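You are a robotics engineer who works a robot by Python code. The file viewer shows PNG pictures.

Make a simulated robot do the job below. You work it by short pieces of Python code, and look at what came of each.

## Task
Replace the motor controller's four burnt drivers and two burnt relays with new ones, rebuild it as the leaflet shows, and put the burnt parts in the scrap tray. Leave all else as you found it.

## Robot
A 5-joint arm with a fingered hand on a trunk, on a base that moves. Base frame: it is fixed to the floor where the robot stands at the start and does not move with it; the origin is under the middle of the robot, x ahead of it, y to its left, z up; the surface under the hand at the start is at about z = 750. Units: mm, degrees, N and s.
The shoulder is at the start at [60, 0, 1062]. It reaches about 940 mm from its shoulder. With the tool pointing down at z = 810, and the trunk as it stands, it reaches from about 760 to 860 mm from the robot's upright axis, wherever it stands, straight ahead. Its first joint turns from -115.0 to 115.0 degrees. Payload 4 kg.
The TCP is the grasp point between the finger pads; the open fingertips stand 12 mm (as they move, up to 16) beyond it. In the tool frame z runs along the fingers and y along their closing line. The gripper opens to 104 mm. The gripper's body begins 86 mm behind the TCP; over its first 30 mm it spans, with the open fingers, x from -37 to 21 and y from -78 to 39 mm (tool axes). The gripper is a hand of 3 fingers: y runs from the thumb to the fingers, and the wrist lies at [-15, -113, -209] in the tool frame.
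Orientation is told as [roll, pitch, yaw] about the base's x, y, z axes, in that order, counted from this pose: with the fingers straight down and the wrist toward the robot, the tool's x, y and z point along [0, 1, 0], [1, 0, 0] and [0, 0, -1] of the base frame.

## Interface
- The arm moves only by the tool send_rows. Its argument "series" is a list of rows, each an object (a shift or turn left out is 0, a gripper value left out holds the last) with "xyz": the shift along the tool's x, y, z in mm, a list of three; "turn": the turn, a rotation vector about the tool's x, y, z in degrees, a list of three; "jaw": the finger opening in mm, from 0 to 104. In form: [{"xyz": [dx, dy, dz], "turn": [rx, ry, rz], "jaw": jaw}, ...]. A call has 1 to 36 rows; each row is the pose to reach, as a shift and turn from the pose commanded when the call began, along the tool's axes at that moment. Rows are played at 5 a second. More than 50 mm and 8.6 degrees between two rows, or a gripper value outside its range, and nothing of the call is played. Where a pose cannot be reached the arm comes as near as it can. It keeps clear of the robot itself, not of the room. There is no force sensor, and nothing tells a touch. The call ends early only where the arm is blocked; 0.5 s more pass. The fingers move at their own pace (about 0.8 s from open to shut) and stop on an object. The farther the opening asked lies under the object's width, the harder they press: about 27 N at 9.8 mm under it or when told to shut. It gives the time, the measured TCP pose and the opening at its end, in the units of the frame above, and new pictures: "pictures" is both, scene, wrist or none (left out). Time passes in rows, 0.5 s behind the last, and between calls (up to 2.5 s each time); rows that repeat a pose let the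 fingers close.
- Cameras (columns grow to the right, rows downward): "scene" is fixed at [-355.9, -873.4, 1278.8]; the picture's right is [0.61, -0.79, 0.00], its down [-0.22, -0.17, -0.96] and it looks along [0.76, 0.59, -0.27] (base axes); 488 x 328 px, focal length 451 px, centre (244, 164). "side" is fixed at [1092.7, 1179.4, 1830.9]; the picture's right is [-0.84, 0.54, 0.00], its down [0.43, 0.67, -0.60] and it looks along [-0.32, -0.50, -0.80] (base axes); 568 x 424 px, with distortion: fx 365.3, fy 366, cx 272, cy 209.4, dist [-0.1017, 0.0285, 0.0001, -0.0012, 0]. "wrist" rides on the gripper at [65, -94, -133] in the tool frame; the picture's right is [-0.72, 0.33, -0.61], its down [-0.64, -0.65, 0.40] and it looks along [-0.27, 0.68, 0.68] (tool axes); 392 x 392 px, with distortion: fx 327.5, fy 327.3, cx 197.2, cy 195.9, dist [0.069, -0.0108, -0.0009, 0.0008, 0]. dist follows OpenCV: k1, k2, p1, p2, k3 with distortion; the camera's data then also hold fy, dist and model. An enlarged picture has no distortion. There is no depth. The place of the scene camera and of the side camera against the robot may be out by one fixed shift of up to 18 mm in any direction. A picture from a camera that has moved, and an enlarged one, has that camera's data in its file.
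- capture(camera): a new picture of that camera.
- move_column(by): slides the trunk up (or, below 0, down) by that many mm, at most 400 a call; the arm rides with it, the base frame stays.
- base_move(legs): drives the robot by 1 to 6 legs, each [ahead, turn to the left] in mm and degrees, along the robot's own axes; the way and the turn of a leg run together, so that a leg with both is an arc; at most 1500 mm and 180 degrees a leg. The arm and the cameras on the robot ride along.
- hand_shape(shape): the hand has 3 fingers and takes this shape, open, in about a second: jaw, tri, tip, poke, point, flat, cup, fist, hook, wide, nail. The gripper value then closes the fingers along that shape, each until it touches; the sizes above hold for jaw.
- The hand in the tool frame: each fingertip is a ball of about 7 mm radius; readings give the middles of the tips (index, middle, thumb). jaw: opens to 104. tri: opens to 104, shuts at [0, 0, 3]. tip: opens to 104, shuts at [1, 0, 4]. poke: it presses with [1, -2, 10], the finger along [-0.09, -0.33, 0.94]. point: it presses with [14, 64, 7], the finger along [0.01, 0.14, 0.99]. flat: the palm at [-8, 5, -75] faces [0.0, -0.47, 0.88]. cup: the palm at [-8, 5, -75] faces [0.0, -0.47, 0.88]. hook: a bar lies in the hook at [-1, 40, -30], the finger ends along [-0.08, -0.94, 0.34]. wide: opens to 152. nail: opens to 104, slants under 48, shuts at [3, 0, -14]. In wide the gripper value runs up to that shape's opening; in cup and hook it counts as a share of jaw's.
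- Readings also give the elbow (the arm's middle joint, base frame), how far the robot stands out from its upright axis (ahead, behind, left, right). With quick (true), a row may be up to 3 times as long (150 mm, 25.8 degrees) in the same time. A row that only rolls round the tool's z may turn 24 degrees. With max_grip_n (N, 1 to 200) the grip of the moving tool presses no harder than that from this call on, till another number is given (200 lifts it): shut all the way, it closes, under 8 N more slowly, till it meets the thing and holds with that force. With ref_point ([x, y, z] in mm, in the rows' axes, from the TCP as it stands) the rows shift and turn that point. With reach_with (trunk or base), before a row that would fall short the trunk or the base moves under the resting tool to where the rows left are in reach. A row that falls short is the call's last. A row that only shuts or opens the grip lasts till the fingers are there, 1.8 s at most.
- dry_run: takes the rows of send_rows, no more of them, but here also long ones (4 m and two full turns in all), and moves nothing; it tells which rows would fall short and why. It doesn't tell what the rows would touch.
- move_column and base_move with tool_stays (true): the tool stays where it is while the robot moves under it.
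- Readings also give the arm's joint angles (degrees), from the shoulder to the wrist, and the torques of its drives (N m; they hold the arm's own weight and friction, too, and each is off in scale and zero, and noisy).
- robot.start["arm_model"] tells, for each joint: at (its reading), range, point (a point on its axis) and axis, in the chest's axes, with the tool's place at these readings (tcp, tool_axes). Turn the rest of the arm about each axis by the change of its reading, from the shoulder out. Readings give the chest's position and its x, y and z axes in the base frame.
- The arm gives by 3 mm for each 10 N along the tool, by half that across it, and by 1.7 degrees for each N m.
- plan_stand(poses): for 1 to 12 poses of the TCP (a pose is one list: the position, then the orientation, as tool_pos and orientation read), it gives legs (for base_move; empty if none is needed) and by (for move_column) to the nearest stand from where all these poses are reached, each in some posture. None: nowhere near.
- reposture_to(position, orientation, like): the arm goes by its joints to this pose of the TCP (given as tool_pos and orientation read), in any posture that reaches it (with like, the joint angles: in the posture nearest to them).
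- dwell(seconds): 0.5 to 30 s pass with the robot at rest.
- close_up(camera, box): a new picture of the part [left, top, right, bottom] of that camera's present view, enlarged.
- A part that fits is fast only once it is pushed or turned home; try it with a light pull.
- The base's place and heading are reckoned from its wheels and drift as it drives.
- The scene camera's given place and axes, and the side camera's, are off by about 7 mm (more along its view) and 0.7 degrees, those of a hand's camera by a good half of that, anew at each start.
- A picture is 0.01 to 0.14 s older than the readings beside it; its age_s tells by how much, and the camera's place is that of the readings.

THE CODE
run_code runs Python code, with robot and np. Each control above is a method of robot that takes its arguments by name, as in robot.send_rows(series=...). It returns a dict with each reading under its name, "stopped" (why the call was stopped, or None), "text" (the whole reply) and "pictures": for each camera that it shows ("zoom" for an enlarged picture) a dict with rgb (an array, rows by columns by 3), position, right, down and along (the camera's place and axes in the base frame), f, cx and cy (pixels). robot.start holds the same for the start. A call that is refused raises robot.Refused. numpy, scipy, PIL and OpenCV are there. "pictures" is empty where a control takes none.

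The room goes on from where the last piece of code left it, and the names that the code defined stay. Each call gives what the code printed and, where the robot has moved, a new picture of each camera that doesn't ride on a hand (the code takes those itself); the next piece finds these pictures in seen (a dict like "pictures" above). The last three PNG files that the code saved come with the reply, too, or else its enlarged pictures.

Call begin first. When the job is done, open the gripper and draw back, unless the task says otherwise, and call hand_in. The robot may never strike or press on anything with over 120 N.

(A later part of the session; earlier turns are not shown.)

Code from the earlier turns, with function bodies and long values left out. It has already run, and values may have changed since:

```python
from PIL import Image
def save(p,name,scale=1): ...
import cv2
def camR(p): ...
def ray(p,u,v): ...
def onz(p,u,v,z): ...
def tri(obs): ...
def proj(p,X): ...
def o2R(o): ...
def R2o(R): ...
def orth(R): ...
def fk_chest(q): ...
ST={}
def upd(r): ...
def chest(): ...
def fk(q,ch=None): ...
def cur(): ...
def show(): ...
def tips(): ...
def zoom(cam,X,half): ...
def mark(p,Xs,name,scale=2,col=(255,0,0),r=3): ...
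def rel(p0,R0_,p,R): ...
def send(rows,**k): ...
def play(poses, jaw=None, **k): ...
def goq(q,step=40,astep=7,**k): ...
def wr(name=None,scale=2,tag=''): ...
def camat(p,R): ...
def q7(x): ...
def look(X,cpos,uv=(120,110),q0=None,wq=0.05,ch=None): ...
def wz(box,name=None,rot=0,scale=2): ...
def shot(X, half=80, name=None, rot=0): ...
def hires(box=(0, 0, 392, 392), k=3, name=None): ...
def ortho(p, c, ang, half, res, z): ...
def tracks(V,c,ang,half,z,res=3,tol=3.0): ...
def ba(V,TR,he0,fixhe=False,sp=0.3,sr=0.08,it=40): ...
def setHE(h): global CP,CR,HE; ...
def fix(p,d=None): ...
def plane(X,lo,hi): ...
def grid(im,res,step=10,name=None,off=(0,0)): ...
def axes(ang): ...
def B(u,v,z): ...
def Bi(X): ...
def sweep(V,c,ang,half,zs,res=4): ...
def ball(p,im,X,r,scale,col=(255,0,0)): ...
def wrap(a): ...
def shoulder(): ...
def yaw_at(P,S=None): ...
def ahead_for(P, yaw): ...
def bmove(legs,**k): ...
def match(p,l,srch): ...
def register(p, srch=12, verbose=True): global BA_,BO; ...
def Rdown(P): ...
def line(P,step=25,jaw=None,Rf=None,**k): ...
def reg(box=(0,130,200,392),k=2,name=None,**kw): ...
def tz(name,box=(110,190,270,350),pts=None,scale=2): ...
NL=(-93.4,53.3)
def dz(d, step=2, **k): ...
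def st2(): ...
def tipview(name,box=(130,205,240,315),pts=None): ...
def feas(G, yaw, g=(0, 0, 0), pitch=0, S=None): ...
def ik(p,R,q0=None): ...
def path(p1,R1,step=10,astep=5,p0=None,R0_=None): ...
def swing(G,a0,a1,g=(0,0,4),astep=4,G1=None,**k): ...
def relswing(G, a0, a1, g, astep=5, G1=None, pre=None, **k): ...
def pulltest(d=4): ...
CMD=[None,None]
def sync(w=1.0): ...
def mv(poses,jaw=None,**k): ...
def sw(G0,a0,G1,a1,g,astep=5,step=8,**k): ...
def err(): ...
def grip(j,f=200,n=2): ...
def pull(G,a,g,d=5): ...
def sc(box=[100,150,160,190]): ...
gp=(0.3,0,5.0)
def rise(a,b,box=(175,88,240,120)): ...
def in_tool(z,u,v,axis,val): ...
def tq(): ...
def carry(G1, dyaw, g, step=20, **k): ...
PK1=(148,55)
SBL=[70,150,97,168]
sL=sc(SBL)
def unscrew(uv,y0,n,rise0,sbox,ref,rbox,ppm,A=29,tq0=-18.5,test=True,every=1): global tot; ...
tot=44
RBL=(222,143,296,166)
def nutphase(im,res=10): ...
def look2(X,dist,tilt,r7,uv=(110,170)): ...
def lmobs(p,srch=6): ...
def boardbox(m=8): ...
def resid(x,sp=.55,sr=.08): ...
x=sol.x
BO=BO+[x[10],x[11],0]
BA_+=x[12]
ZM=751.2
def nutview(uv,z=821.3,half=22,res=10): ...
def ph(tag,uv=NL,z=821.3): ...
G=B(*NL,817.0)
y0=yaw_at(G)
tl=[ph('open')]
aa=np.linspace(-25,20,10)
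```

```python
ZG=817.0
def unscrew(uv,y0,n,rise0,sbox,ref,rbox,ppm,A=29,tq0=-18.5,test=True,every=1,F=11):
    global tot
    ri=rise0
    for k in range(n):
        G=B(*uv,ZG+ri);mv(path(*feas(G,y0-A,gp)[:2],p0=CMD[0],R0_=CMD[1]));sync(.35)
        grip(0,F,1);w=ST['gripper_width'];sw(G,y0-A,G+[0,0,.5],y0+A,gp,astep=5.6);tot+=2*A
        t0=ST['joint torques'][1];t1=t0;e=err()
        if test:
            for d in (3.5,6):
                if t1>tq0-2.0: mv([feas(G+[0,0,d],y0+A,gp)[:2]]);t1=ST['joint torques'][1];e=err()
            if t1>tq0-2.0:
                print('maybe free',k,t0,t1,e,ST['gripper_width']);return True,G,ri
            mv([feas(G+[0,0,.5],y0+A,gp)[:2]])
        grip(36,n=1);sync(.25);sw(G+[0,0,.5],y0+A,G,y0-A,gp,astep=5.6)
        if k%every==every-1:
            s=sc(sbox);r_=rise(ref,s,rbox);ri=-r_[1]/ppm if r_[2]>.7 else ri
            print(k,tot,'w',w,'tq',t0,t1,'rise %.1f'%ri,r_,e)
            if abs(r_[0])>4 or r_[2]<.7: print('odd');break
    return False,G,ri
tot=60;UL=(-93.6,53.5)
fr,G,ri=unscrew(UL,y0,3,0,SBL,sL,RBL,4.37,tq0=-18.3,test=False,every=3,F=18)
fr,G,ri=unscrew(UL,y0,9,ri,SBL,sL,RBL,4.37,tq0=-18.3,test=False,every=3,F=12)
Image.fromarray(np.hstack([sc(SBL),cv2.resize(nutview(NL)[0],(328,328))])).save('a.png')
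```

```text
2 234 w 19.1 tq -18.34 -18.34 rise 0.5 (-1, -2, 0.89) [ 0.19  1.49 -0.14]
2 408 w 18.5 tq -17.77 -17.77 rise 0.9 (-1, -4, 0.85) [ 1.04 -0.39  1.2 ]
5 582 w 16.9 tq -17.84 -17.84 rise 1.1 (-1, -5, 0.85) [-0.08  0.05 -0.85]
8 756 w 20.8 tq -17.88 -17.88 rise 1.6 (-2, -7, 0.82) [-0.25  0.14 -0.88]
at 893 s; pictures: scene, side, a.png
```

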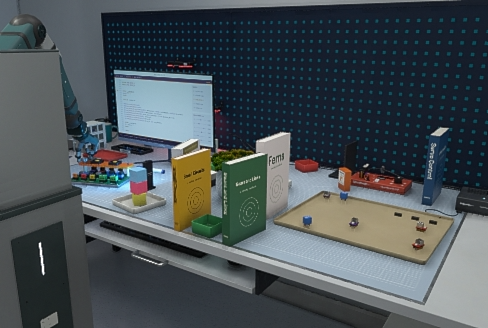

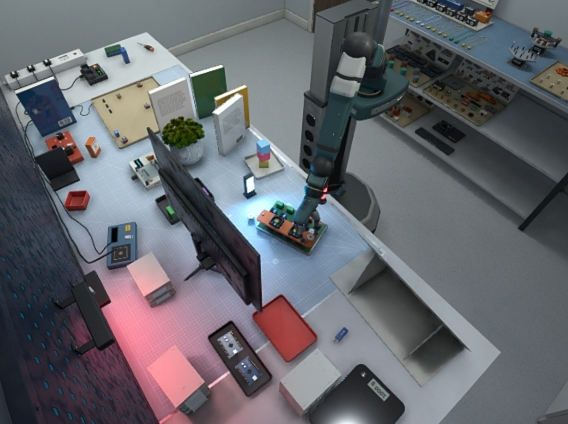

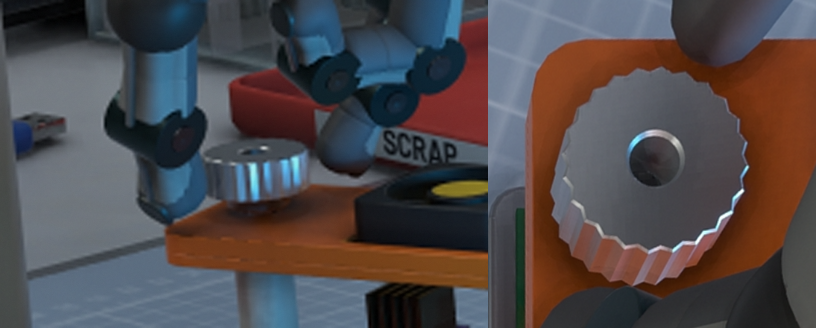

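```python
fr,G,ri=unscrew(UL,y0,6,ri,SBL,sL,RBL,4.37,tq0=-18.3,test=False,every=3,F=11)
fr,G,ri=unscrew(UL,y0,12,ri,SBL,sL,RBL,4.37,tq0=-18.3,test=True,every=1,F=11)
Image.fromarray(sc(SBL)).resize((976,656)).save('a.png')
```

```text
2 930 w 22.8 tq -17.43 -17.43 rise 2.1 (-2, -9, 0.83) [ 1.13  0.68 -0.44]
5 1104 w 18.2 tq -18.61 -18.61 rise 2.3 (-2, -10, 0.86) [0.46 1.13 0.1 ]
0 1162 w 17.6 tq -17.43 -21.88 rise 2.5 (-2, -11, 0.82) [-0.13  1.75 -4.03]
1 1220 w 21.9 tq -18.71 -21.68 rise 2.5 (-2, -11, 0.83) [ 1.36  0.91 -3.95]
2 1278 w 18.9 tq -17.55 -20.82 rise 2.7 (-2, -12, 0.87) [ 0.51  0.1  -1.05]
3 1336 w 19.9 tq -19.2 -21.42 rise 3.0 (-2, -13, 0.86) [-0.53  1.84 -1.28]
4 1394 w 20.9 tq -18.53 -21.28 rise 3.0 (-2, -13, 0.88) [-0.25 -0.08 -1.61]
5 1452 w 19.1 tq -18.03 -20.41 rise 3.2 (-2, -14, 0.83) [ 0.73 -0.12 -1.91]
6 1510 w 22.2 tq -18.12 -20.96 rise 3.2 (-3, -14, 0.82) [ 0.91  0.9  -1.84]
7 1568 w 20.1 tq -17.42 -21.12 rise 3.4 (-2, -15, 0.81) [ 0.46  1.8  -1.64]
maybe free 8 -18.32 -18.25 [-1.06 -0.13  0.33] 18.5
at 1032 s; pictures: scene, side, a.png
```

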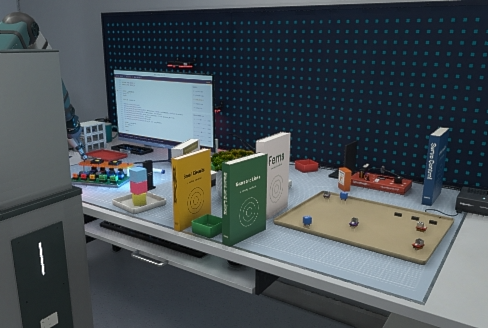

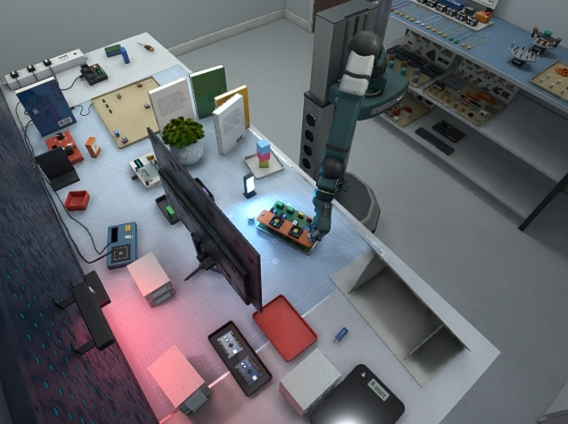

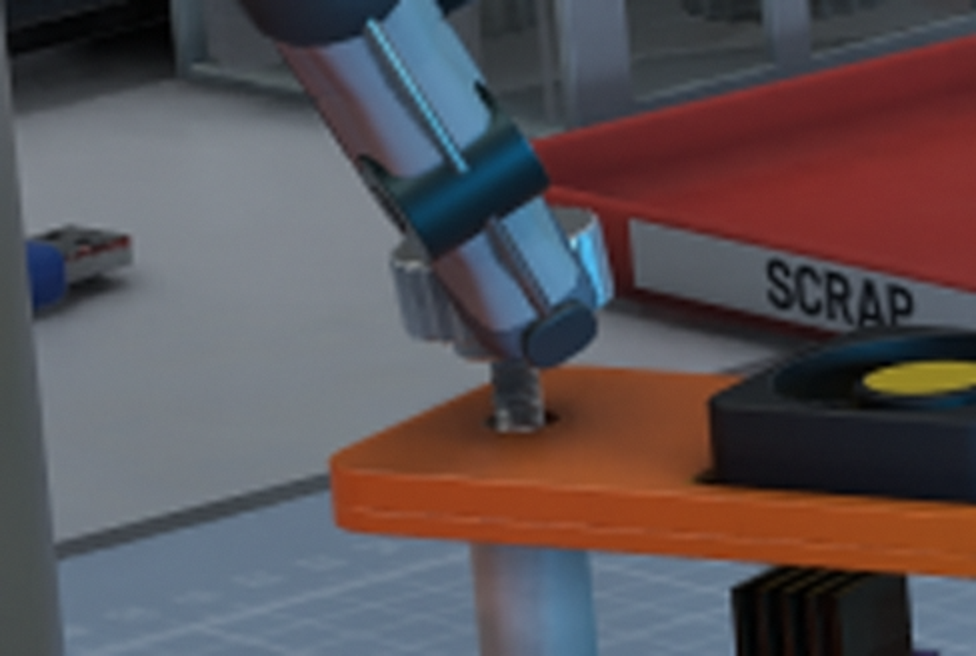

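```python
print(tot,ri)
carry(G+[0,0,40],29,gp,6);carry(G+[0,0,40],15,gp);sync(.5)
a=sc([70,142,97,160])
PK2=(148,5)
carry(B(*PK2,860),15,gp,20);sync(.5);carry(B(*PK2,770),15,gp,12);sync(.5);tb=tq();print(err(),tb)
z=tipview('b.png')
for zz in (764,762,760.5,759,757.5,756):
    carry(B(*PK2,zz),15,gp,2);print(zz,err(),tq())
    if tq()[0]>tb[0]+1.3:break
Image.fromarray(a).save('a.png');tipview('c.png');
```

```text
1626 3.4324942791762014
[ 0.66 -1.78  1.27] [-18.63  -4.29  -0.61]
764 [-0.15 -1.14  2.23] [-18.63  -4.42  -0.56]
762 [-0.2  -1.45  0.93] [-18.22  -4.45  -0.56]
760.5 [ 0.16 -1.18  1.23] [-18.35  -4.41  -0.56]
759 [ 1.14 -0.78  2.03] [-18.09  -4.69  -0.56]
757.5 [ 1.37 -0.56  1.33] [-18.65  -4.12  -0.56]
756 [ 1.01 -1.05  2.53] [-18.11  -4.03  -0.48]
at 1044 s; pictures: scene, side, b.png, a.png, c.png
```

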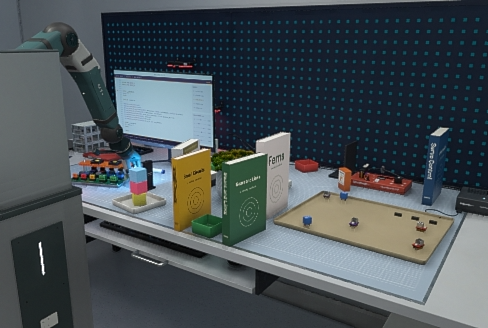

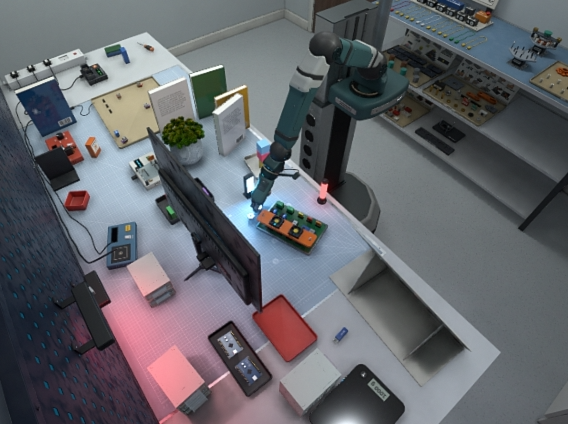

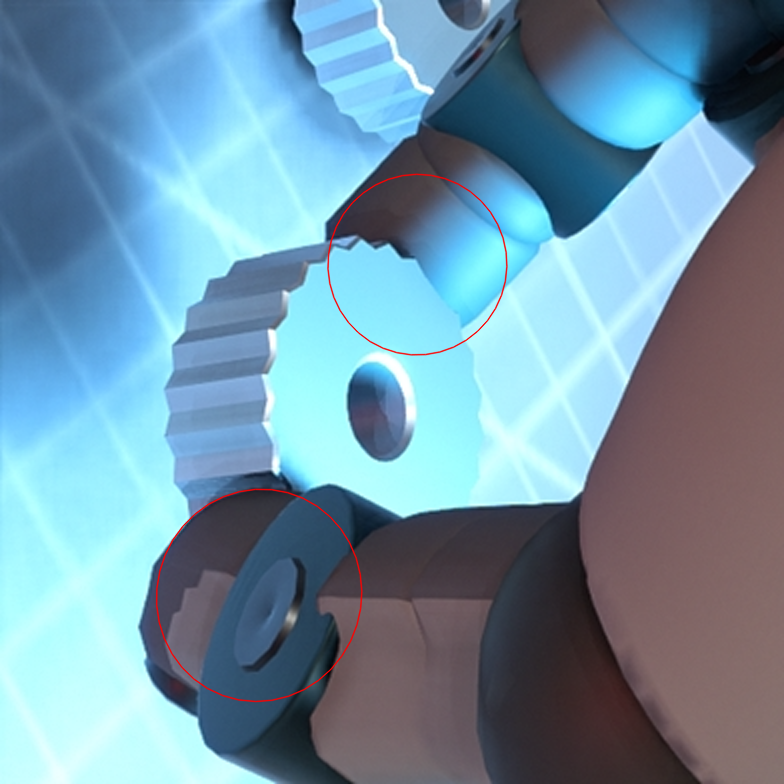

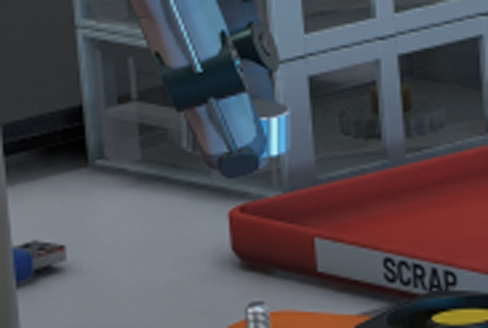

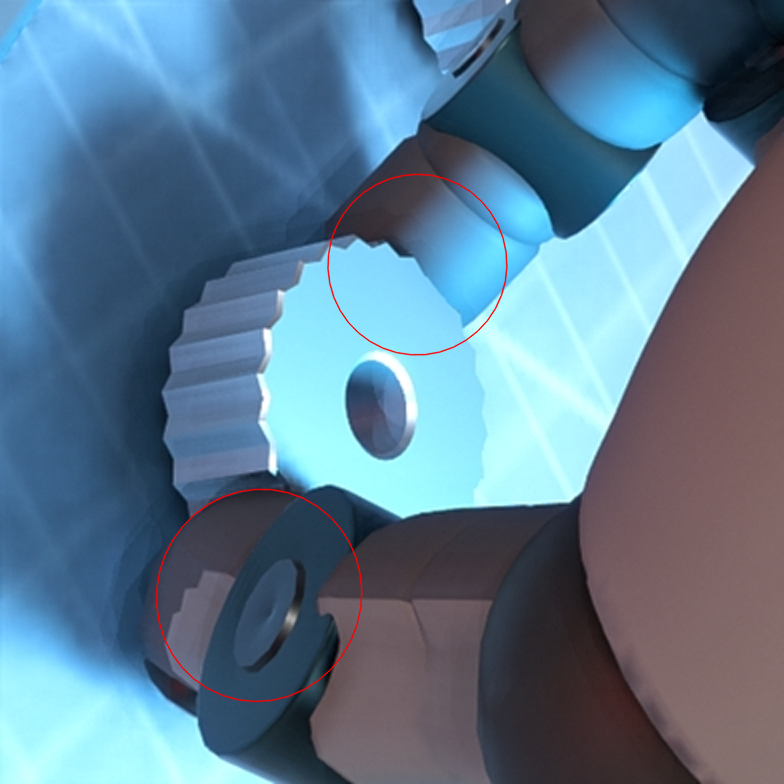

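```python
carry(B(*PK2,790),15,gp,8);carry(B(*PK2,860),15,gp,20);carry(B(20,30,900),15,gp,25);sync()
h=fix(hires((0,0,280,330),1.6));im=ortho(h,B(0,130,0),BA_,(170,100),3,ZM+3)[0];grid(im,3,20,'a.png',off=(0,130));Image.fromarray(h['rgb']).save('b.png')
print(yaw_at(B(0,53.4,0)),yaw_at(B(-25,127,0)),BA_)
```

```text
25.813693420758405 27.926407002972294 26.48421760605853
at 1049 s; pictures: scene, side, a.png, b.png
```

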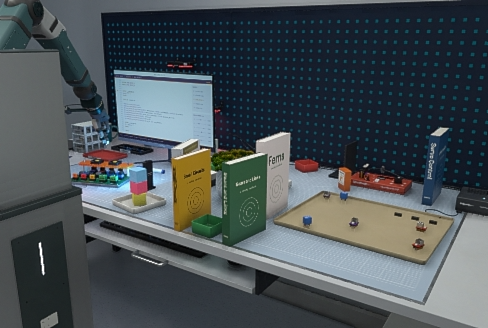

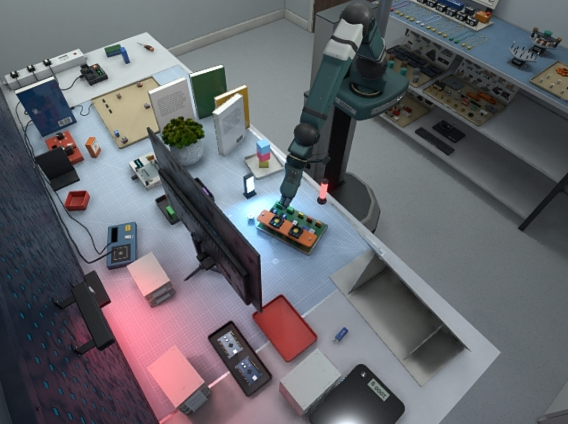

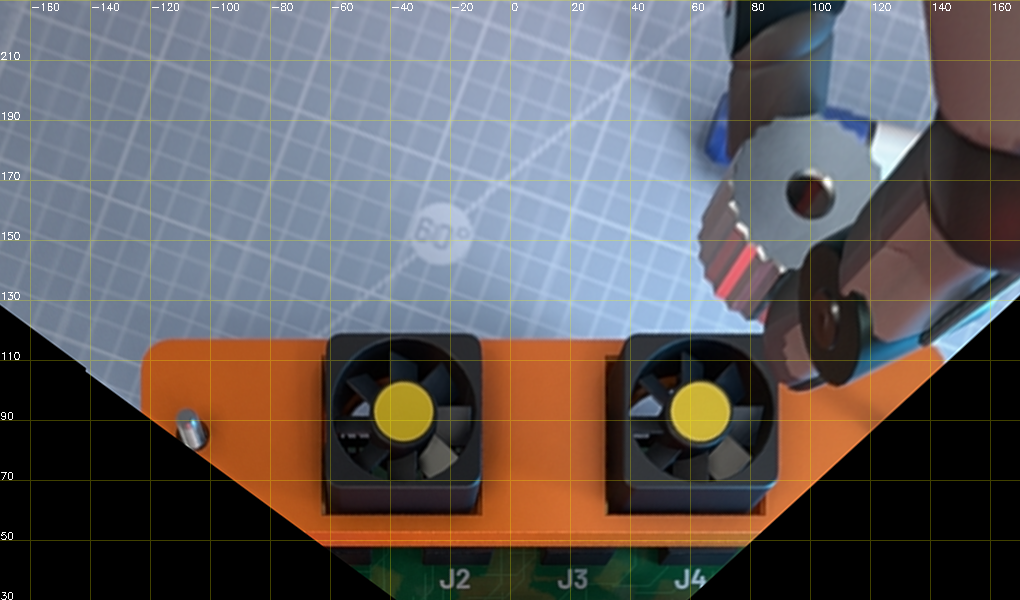

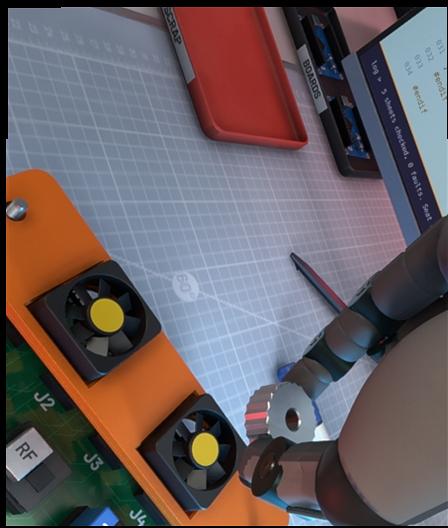

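```python
PC=np.array([-35,138.]);da=np.radians(yaw_at(B(*PC,0))-yaw_at(B(0,53.4,0)));print(np.degrees(da))
SL=PC-72*np.array([np.cos(da),np.sin(da)]);SR=PC+72*np.array([np.cos(da),np.sin(da)]);print(SL,SR)
def setdown(uv,dy,g,z0,z1,thr=1.3,step=1.5):
    carry(B(*uv,z0),dy,g,10);sync(.5);tb=tq()
    for zz in np.arange(z0-step,z1-.01,-step):
        carry(B(*uv,zz),dy,g,2)
        if tq()[0]>tb[0]+thr:break
    print('down at',zz,err(),tq()-tb);return zz
carry(B(*SL,860),15,gp,20);sync(.5);carry(B(*SL,800),15,gp,12);sync(.5)
zz=setdown(SL,15,gp,764,756.5);tipview('a.png')
grip(36);carry(B(*SL,790),15,gp,8);carry(B(*SL,860),0,gp,15);sync(.5);tipview('b.png',(60,170,240,350));
```

```text
2.8936537906025066
[-106.91  134.37] [ 36.91 141.63]
down at 756.5 [1.18 1.99 1.83] [2.64 0.53 0.27]
at 1061 s; pictures: scene, side, a.png, b.png
```

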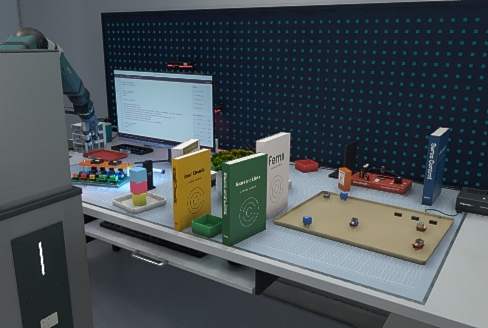

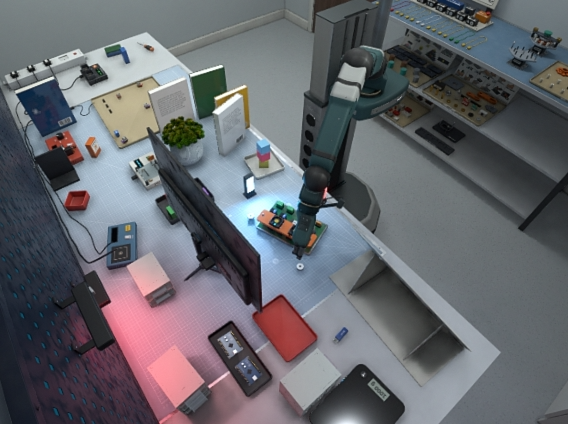

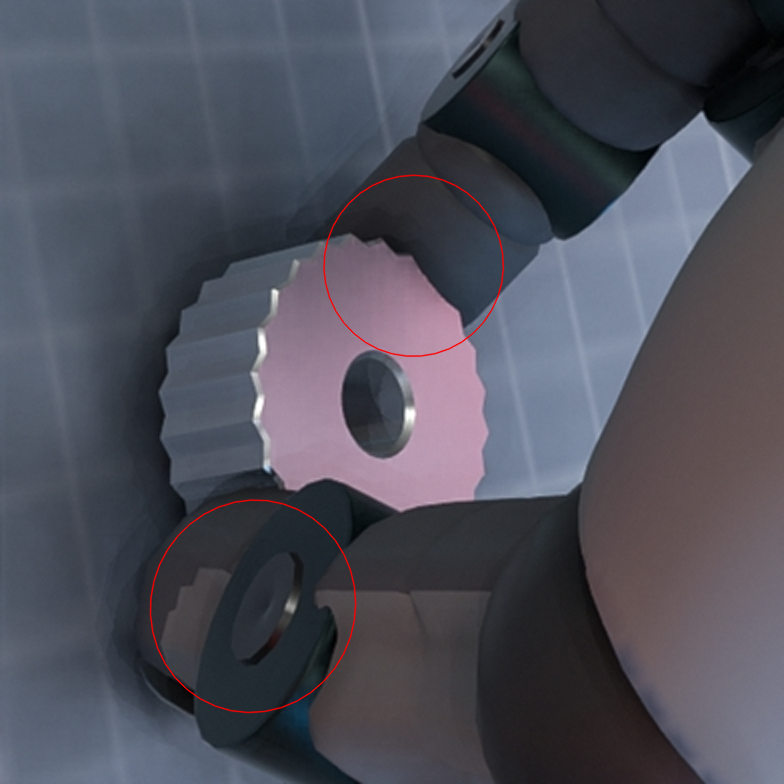

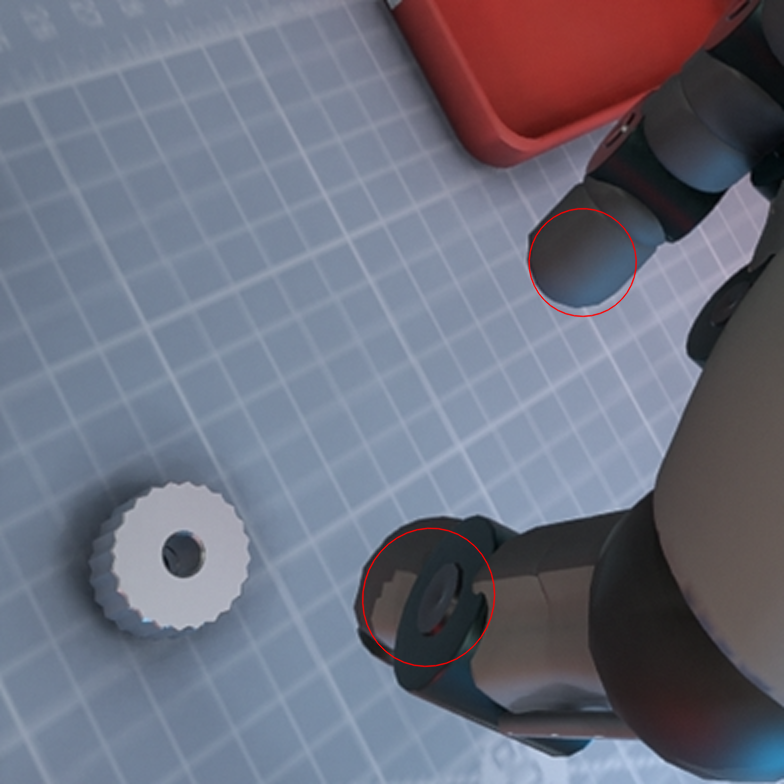

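```python
ZN=ZM+13
def findnut(uv,z=ZN):
    im=nutview(uv,z)[0];c,_,a=nutphase(im);return np.array(uv)+c,im
pl,im1=findnut(SL);print('left stand',pl)
carry(B(*PK1,860),0,gp,20);sync(.6);carry(B(*PK1,790),0,gp,12);sync(.5)
p1,im2=findnut(PK1);print(p1,err())
carry(B(*p1,772),0,gp,8);sync(.4);p1,im3=findnut(p1);print(p1,err())
carry(B(*p1,760),0,gp,4);print(err(),tq());grip(0,8,2);print(err(),tq(),ST['gripper_width'],ST['fingertips'])
carry(B(*p1,790),0,gp,8);tipview('b.png');Image.fromarray(np.hstack([im1,im2,im3])).save('a.png')
```

```text
left stand [-105.91  137.17]
[150.1  51.4] [ 0.81 -0.85  0.8 ]
[149.3  51. ] [ 0.79 -0.33  0.6 ]
[ 0.78  0.3  -1.  ] [-20.01  -4.92  -0.55]
[ 0.78  0.3  -0.9 ] [-19.55  -5.08  -0.55] 22.1 [[-0.4, 16.8, 4.2], [-8.6, -3.0, -51.9], [-0.6, -16.9, 2.7]]
at 1072 s; pictures: scene, side, b.png, a.png
```

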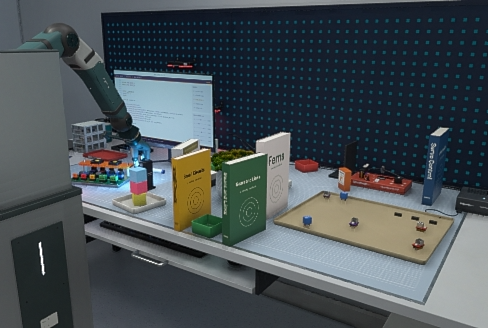

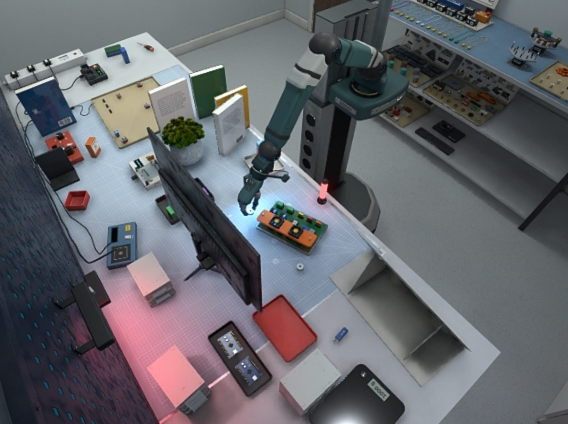

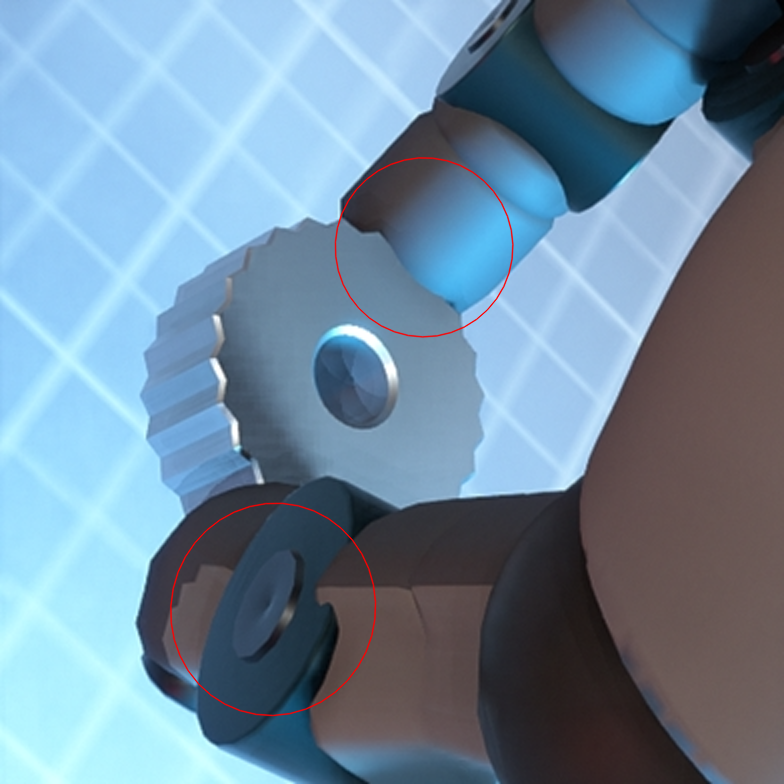

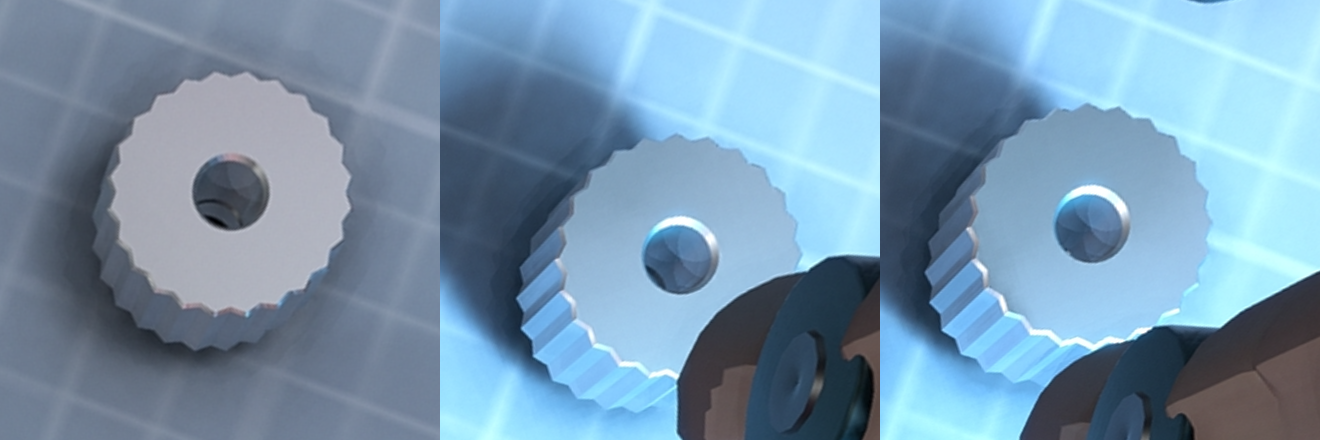

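```python
SR=pl+144*np.array([np.cos(da),np.sin(da)]);print(SR)
carry(B(*p1,850),0,gp,15);carry(B(*SR,850),0,gp,20);sync(.6);carry(B(*SR,790),0,gp,12);sync(.5)
zz=setdown(SR,0,gp,763.5,757.5)
grip(36);carry(B(*SR,790),0,gp,8);sync(.5);pr,im1=findnut(SR);print(pr)
carry(B(*SR,860),0,gp,15);carry(B(0,10,890),0,gp,20);upd(robot.hand_shape(shape='tri'));grip(68);sync()
h=reg((0,60,260,392),2)
im=ortho(h,B(0,53.4,0),BA_,(115,45),6,808.4)[0];grid(im,6,10,'a.png',off=(0,53.4));Image.fromarray(h['rgb']).save('b.png')
```

```text
[ 37.91 144.43]
down at 757.5 [ 0.14 -0.51  1.5 ] [2.71 1.16 0.41]
[ 35.51 145.73]
reg n=8 err med 0.02 max 0.05 BO [637.74 600.29] ang 26.54 dz/tilt [-0.07  0.    0.  ] TCP in board [ -0.57  11.42 894.23] rel ori [ 0.2   0.4  -0.84]
at 1089 s; pictures: scene, side, a.png, b.png
```

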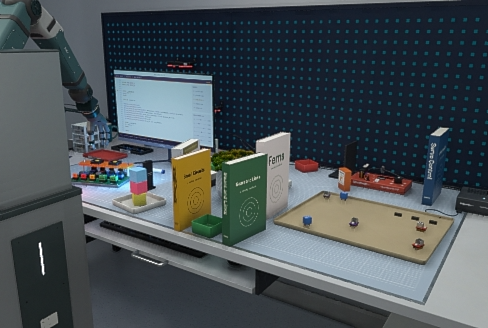

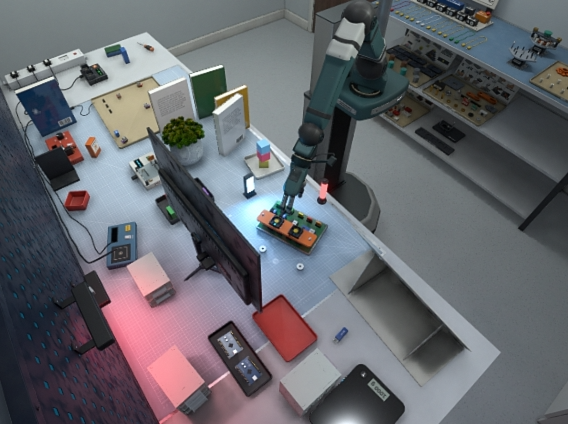

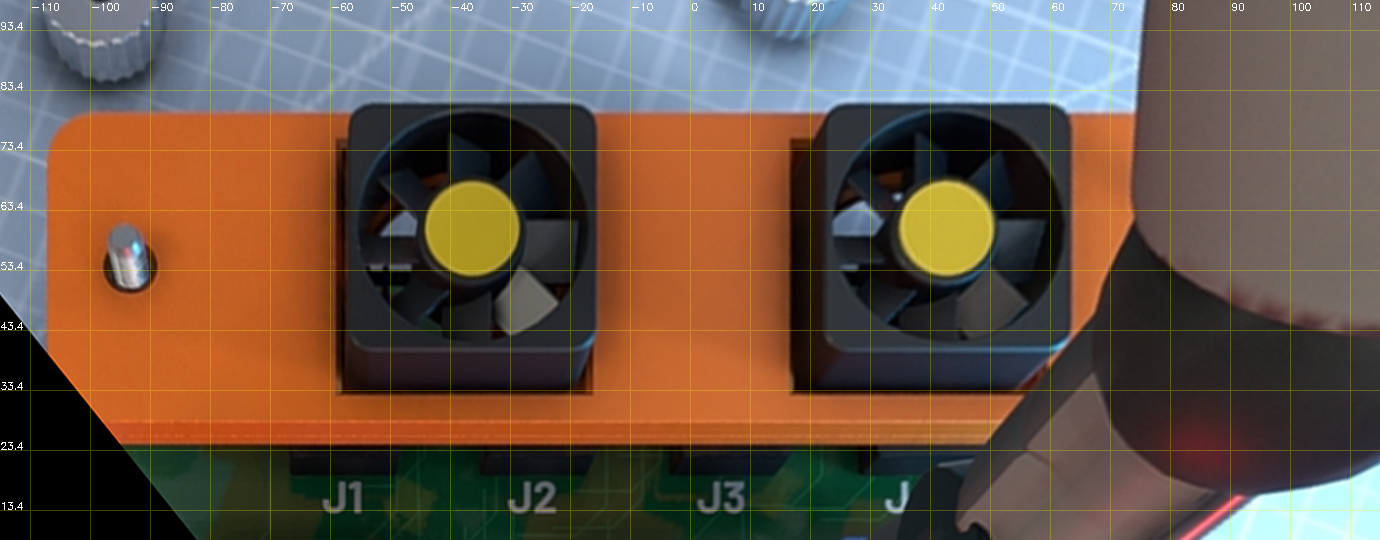

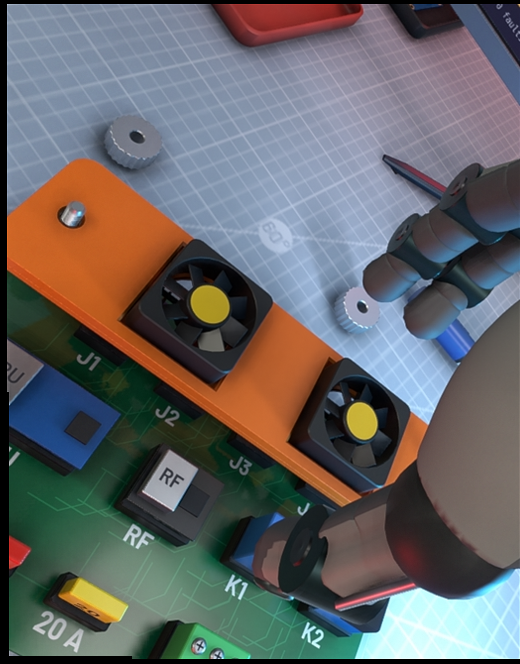

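```python
gt=(0,0,3.6)
Gb=B(0,54,804.8);dyb=BA_-yaw_at(Gb);print(dyb)
carry(Gb+[0,0,35],dyb,gt,15);sync(.6);carry(Gb+[0,0,15],dyb,gt,8);sync(.4);carry(Gb,dyb,gt,5);print(err(),tq())
grip(56);grip(0,12,2);print(err(),tq(),ST['gripper_width'],ST['fingertips'])
hb0=fix(hires((0,100,270,392),1.5))
carry(Gb+[0,0,5],dyb,gt,1.7);print(err(),tq())
hb1=fix(hires((0,100,270,392),1.5))
Image.fromarray(np.hstack([hb0['rgb'],hb1['rgb']])).save('a.png');Image.fromarray(sc([72,145,140,191])).resize((976,656)).save('b.png')
```

```text
0.6328143637106329
[0.19 0.08 0.2 ] [-19.13  -4.87  -0.54]
[ 0.33 -0.1  -0.1 ] [-19.18  -5.53  -0.62] 46.1 [[9.4, 29.2, 4.0], [-7.9, 29.6, 3.5], [0.5, -31.9, 2.8]]
[ 0.95  1.38 -0.6 ] [-18.86  -5.93  -0.67]
at 1097 s; pictures: scene, side, a.png, b.png
```

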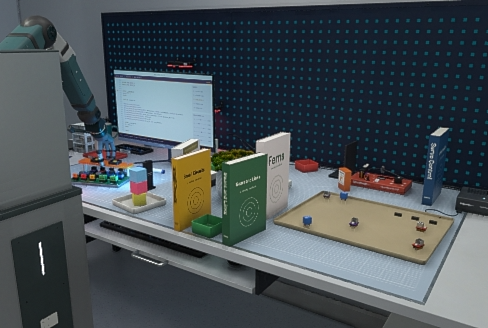

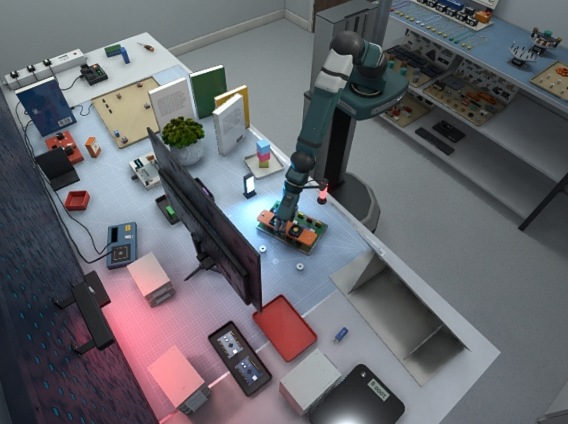

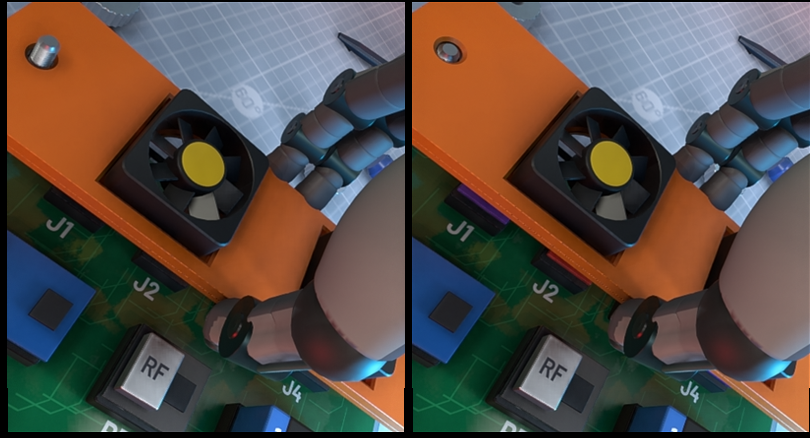

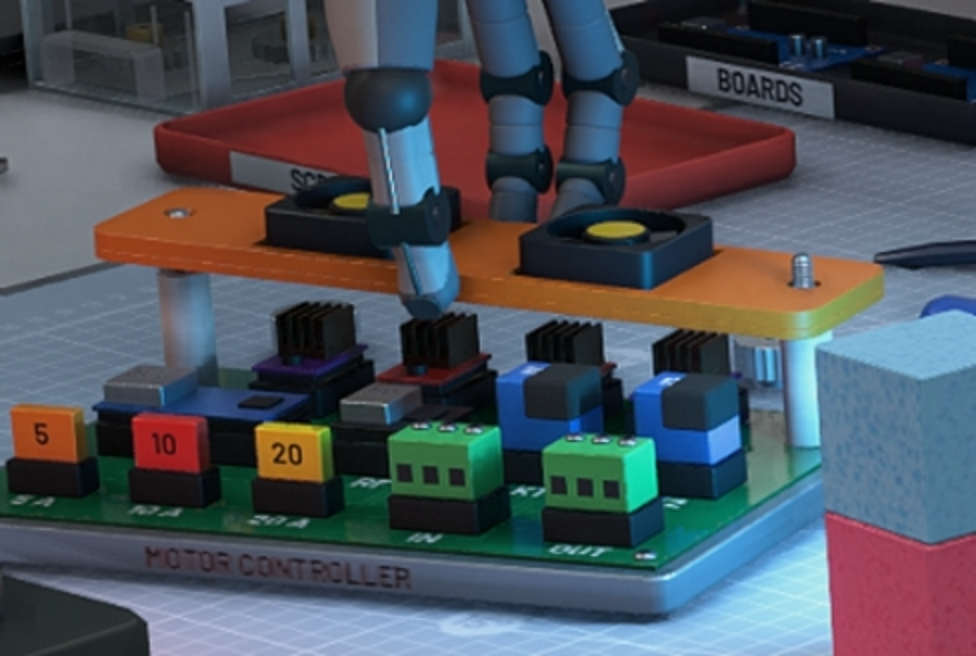

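```python
def sidez(box): return robot.close_up(camera='side',box=box)['pictures']['zoom']['rgb']
a=sidez([250,205,282,229]);b=sidez([296,224,328,248]);c=sc([120,158,141,172])
Image.fromarray(np.hstack([a,b])).save('a.png');Image.fromarray(c).resize((976,656)).save('b.png');print(ST['joint torques'],ST['fingertips'])
```

```text
[0.26, -18.86, -0.43, -5.93, 0.04, -0.67, -0.26] [[9.4, 29.2, 4.0], [-7.9, 29.6, 3.5], [0.5, -31.9, 2.8]]
at 1097 s; pictures: a.png, b.png
```

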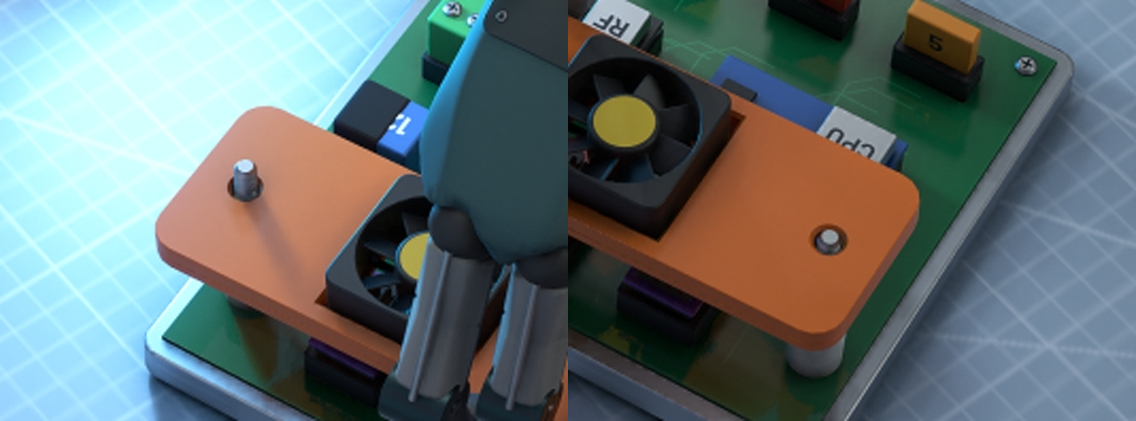

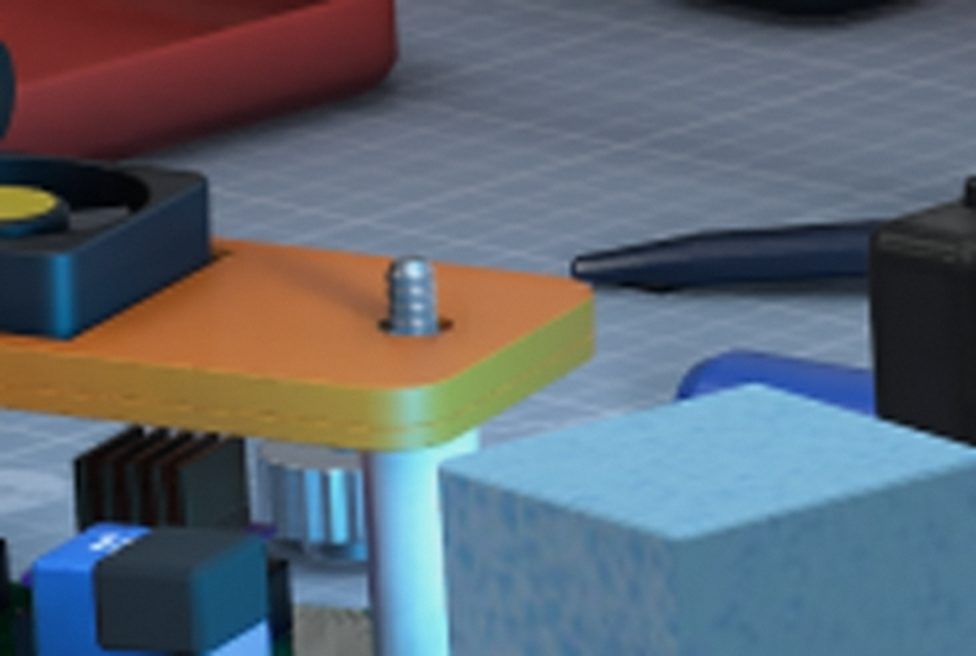

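```python
SBB=[72,145,140,191]
grip(0,22,2);print(err(),tq(),ST['gripper_width'],ST['fingertips']);a=sc(SBB)
carry(Gb+[0,0,8],dyb,gt,1.5);print(err(),tq());b=sc(SBB)
Image.fromarray(np.hstack([a,b])).resize((1464,492)).save('a.png')
```

```text
[ 0.68  1.29 -0.7 ] [-19.44  -5.89  -0.76] 43.4 [[7.9, 30.1, 4.5], [-8.9, 30.1, 4.5], [-0.3, -31.4, 3.2]]
[-0.79  0.57 -1.6 ] [-19.94  -5.72  -0.72]
at 1098 s; pictures: scene, side, a.png
```

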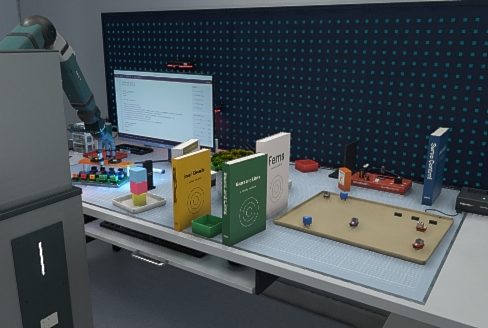

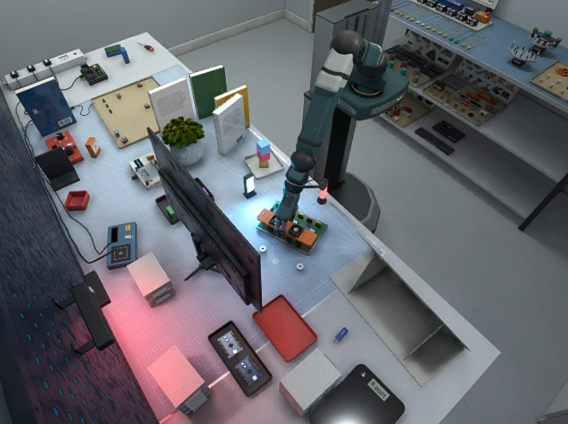

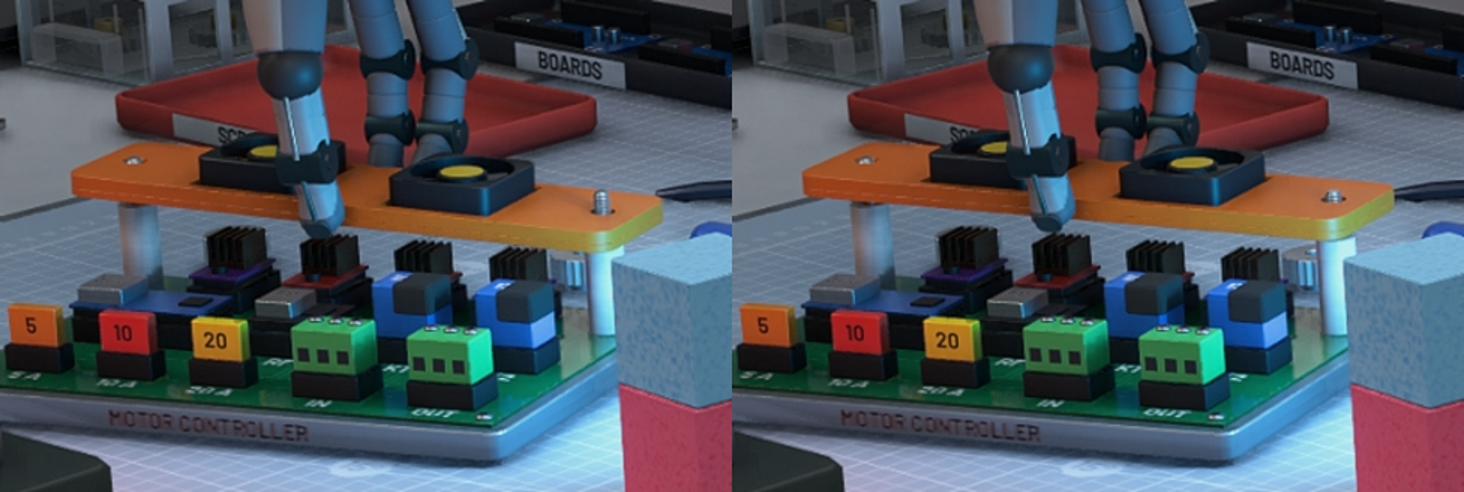

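```python
carry(Gb+[0,0,14],dyb,gt,1.5);print(err(),tq());a=sc(SBB)
carry(Gb+[0,0,24],dyb,gt,2);print(err(),tq());b=sc(SBB)
Image.fromarray(np.hstack([a,b])).resize((1464,492)).save('a.png')
```

```text
[-0.66  1.29  0.  ] [-19.83  -5.72  -0.72]
[-0.43 -0.05  0.1 ] [-18.83  -5.88  -0.63]
at 1101 s; pictures: scene, side, a.png
```

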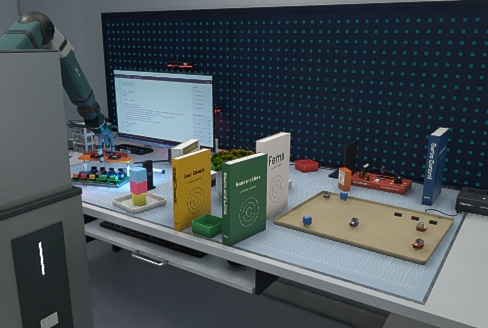

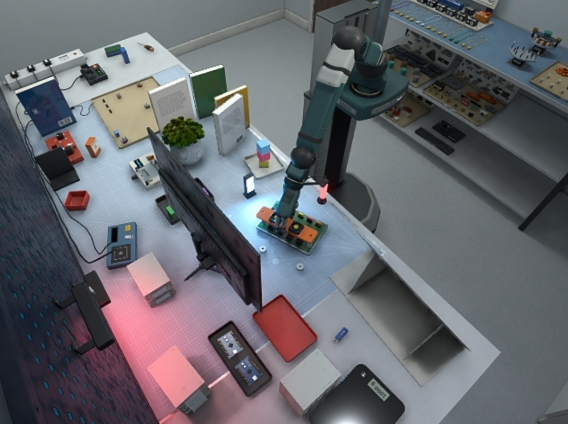

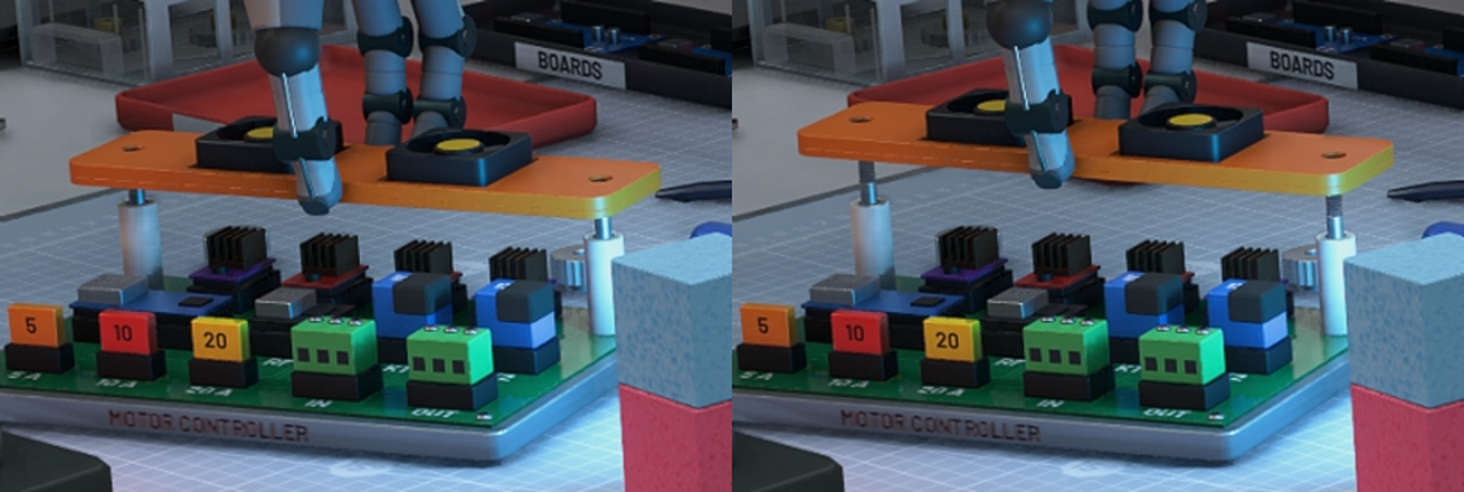

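```python
carry(Gb+[0,0,38],dyb,gt,5)
PC=(pl+pr)/2;ang=np.degrees(np.arctan2(*(pr-pl)[::-1]));dyp=BA_+ang-yaw_at(B(*PC,0));print(PC,ang,dyp)
carry(B(*PC,843),dyp,gt,10);sync(.5);carry(B(*PC,790),dyp,gt,8);sync(.4)
zz=setdown(PC,dyp,gt,774,766.5,thr=1.0)
h=fix(hires((0,100,270,392),2));Image.fromarray(h['rgb']).save('a.png');Image.fromarray(sidez([250,225,320,280])).save('b.png')
```

```text
[-35.2  141.45] 3.4677301052544416 1.2072573921494083
down at 768.0 [0.85 0.99 0.2 ] [2.19 0.41 0.13]
at 1110 s; pictures: scene, side, a.png, b.png
```

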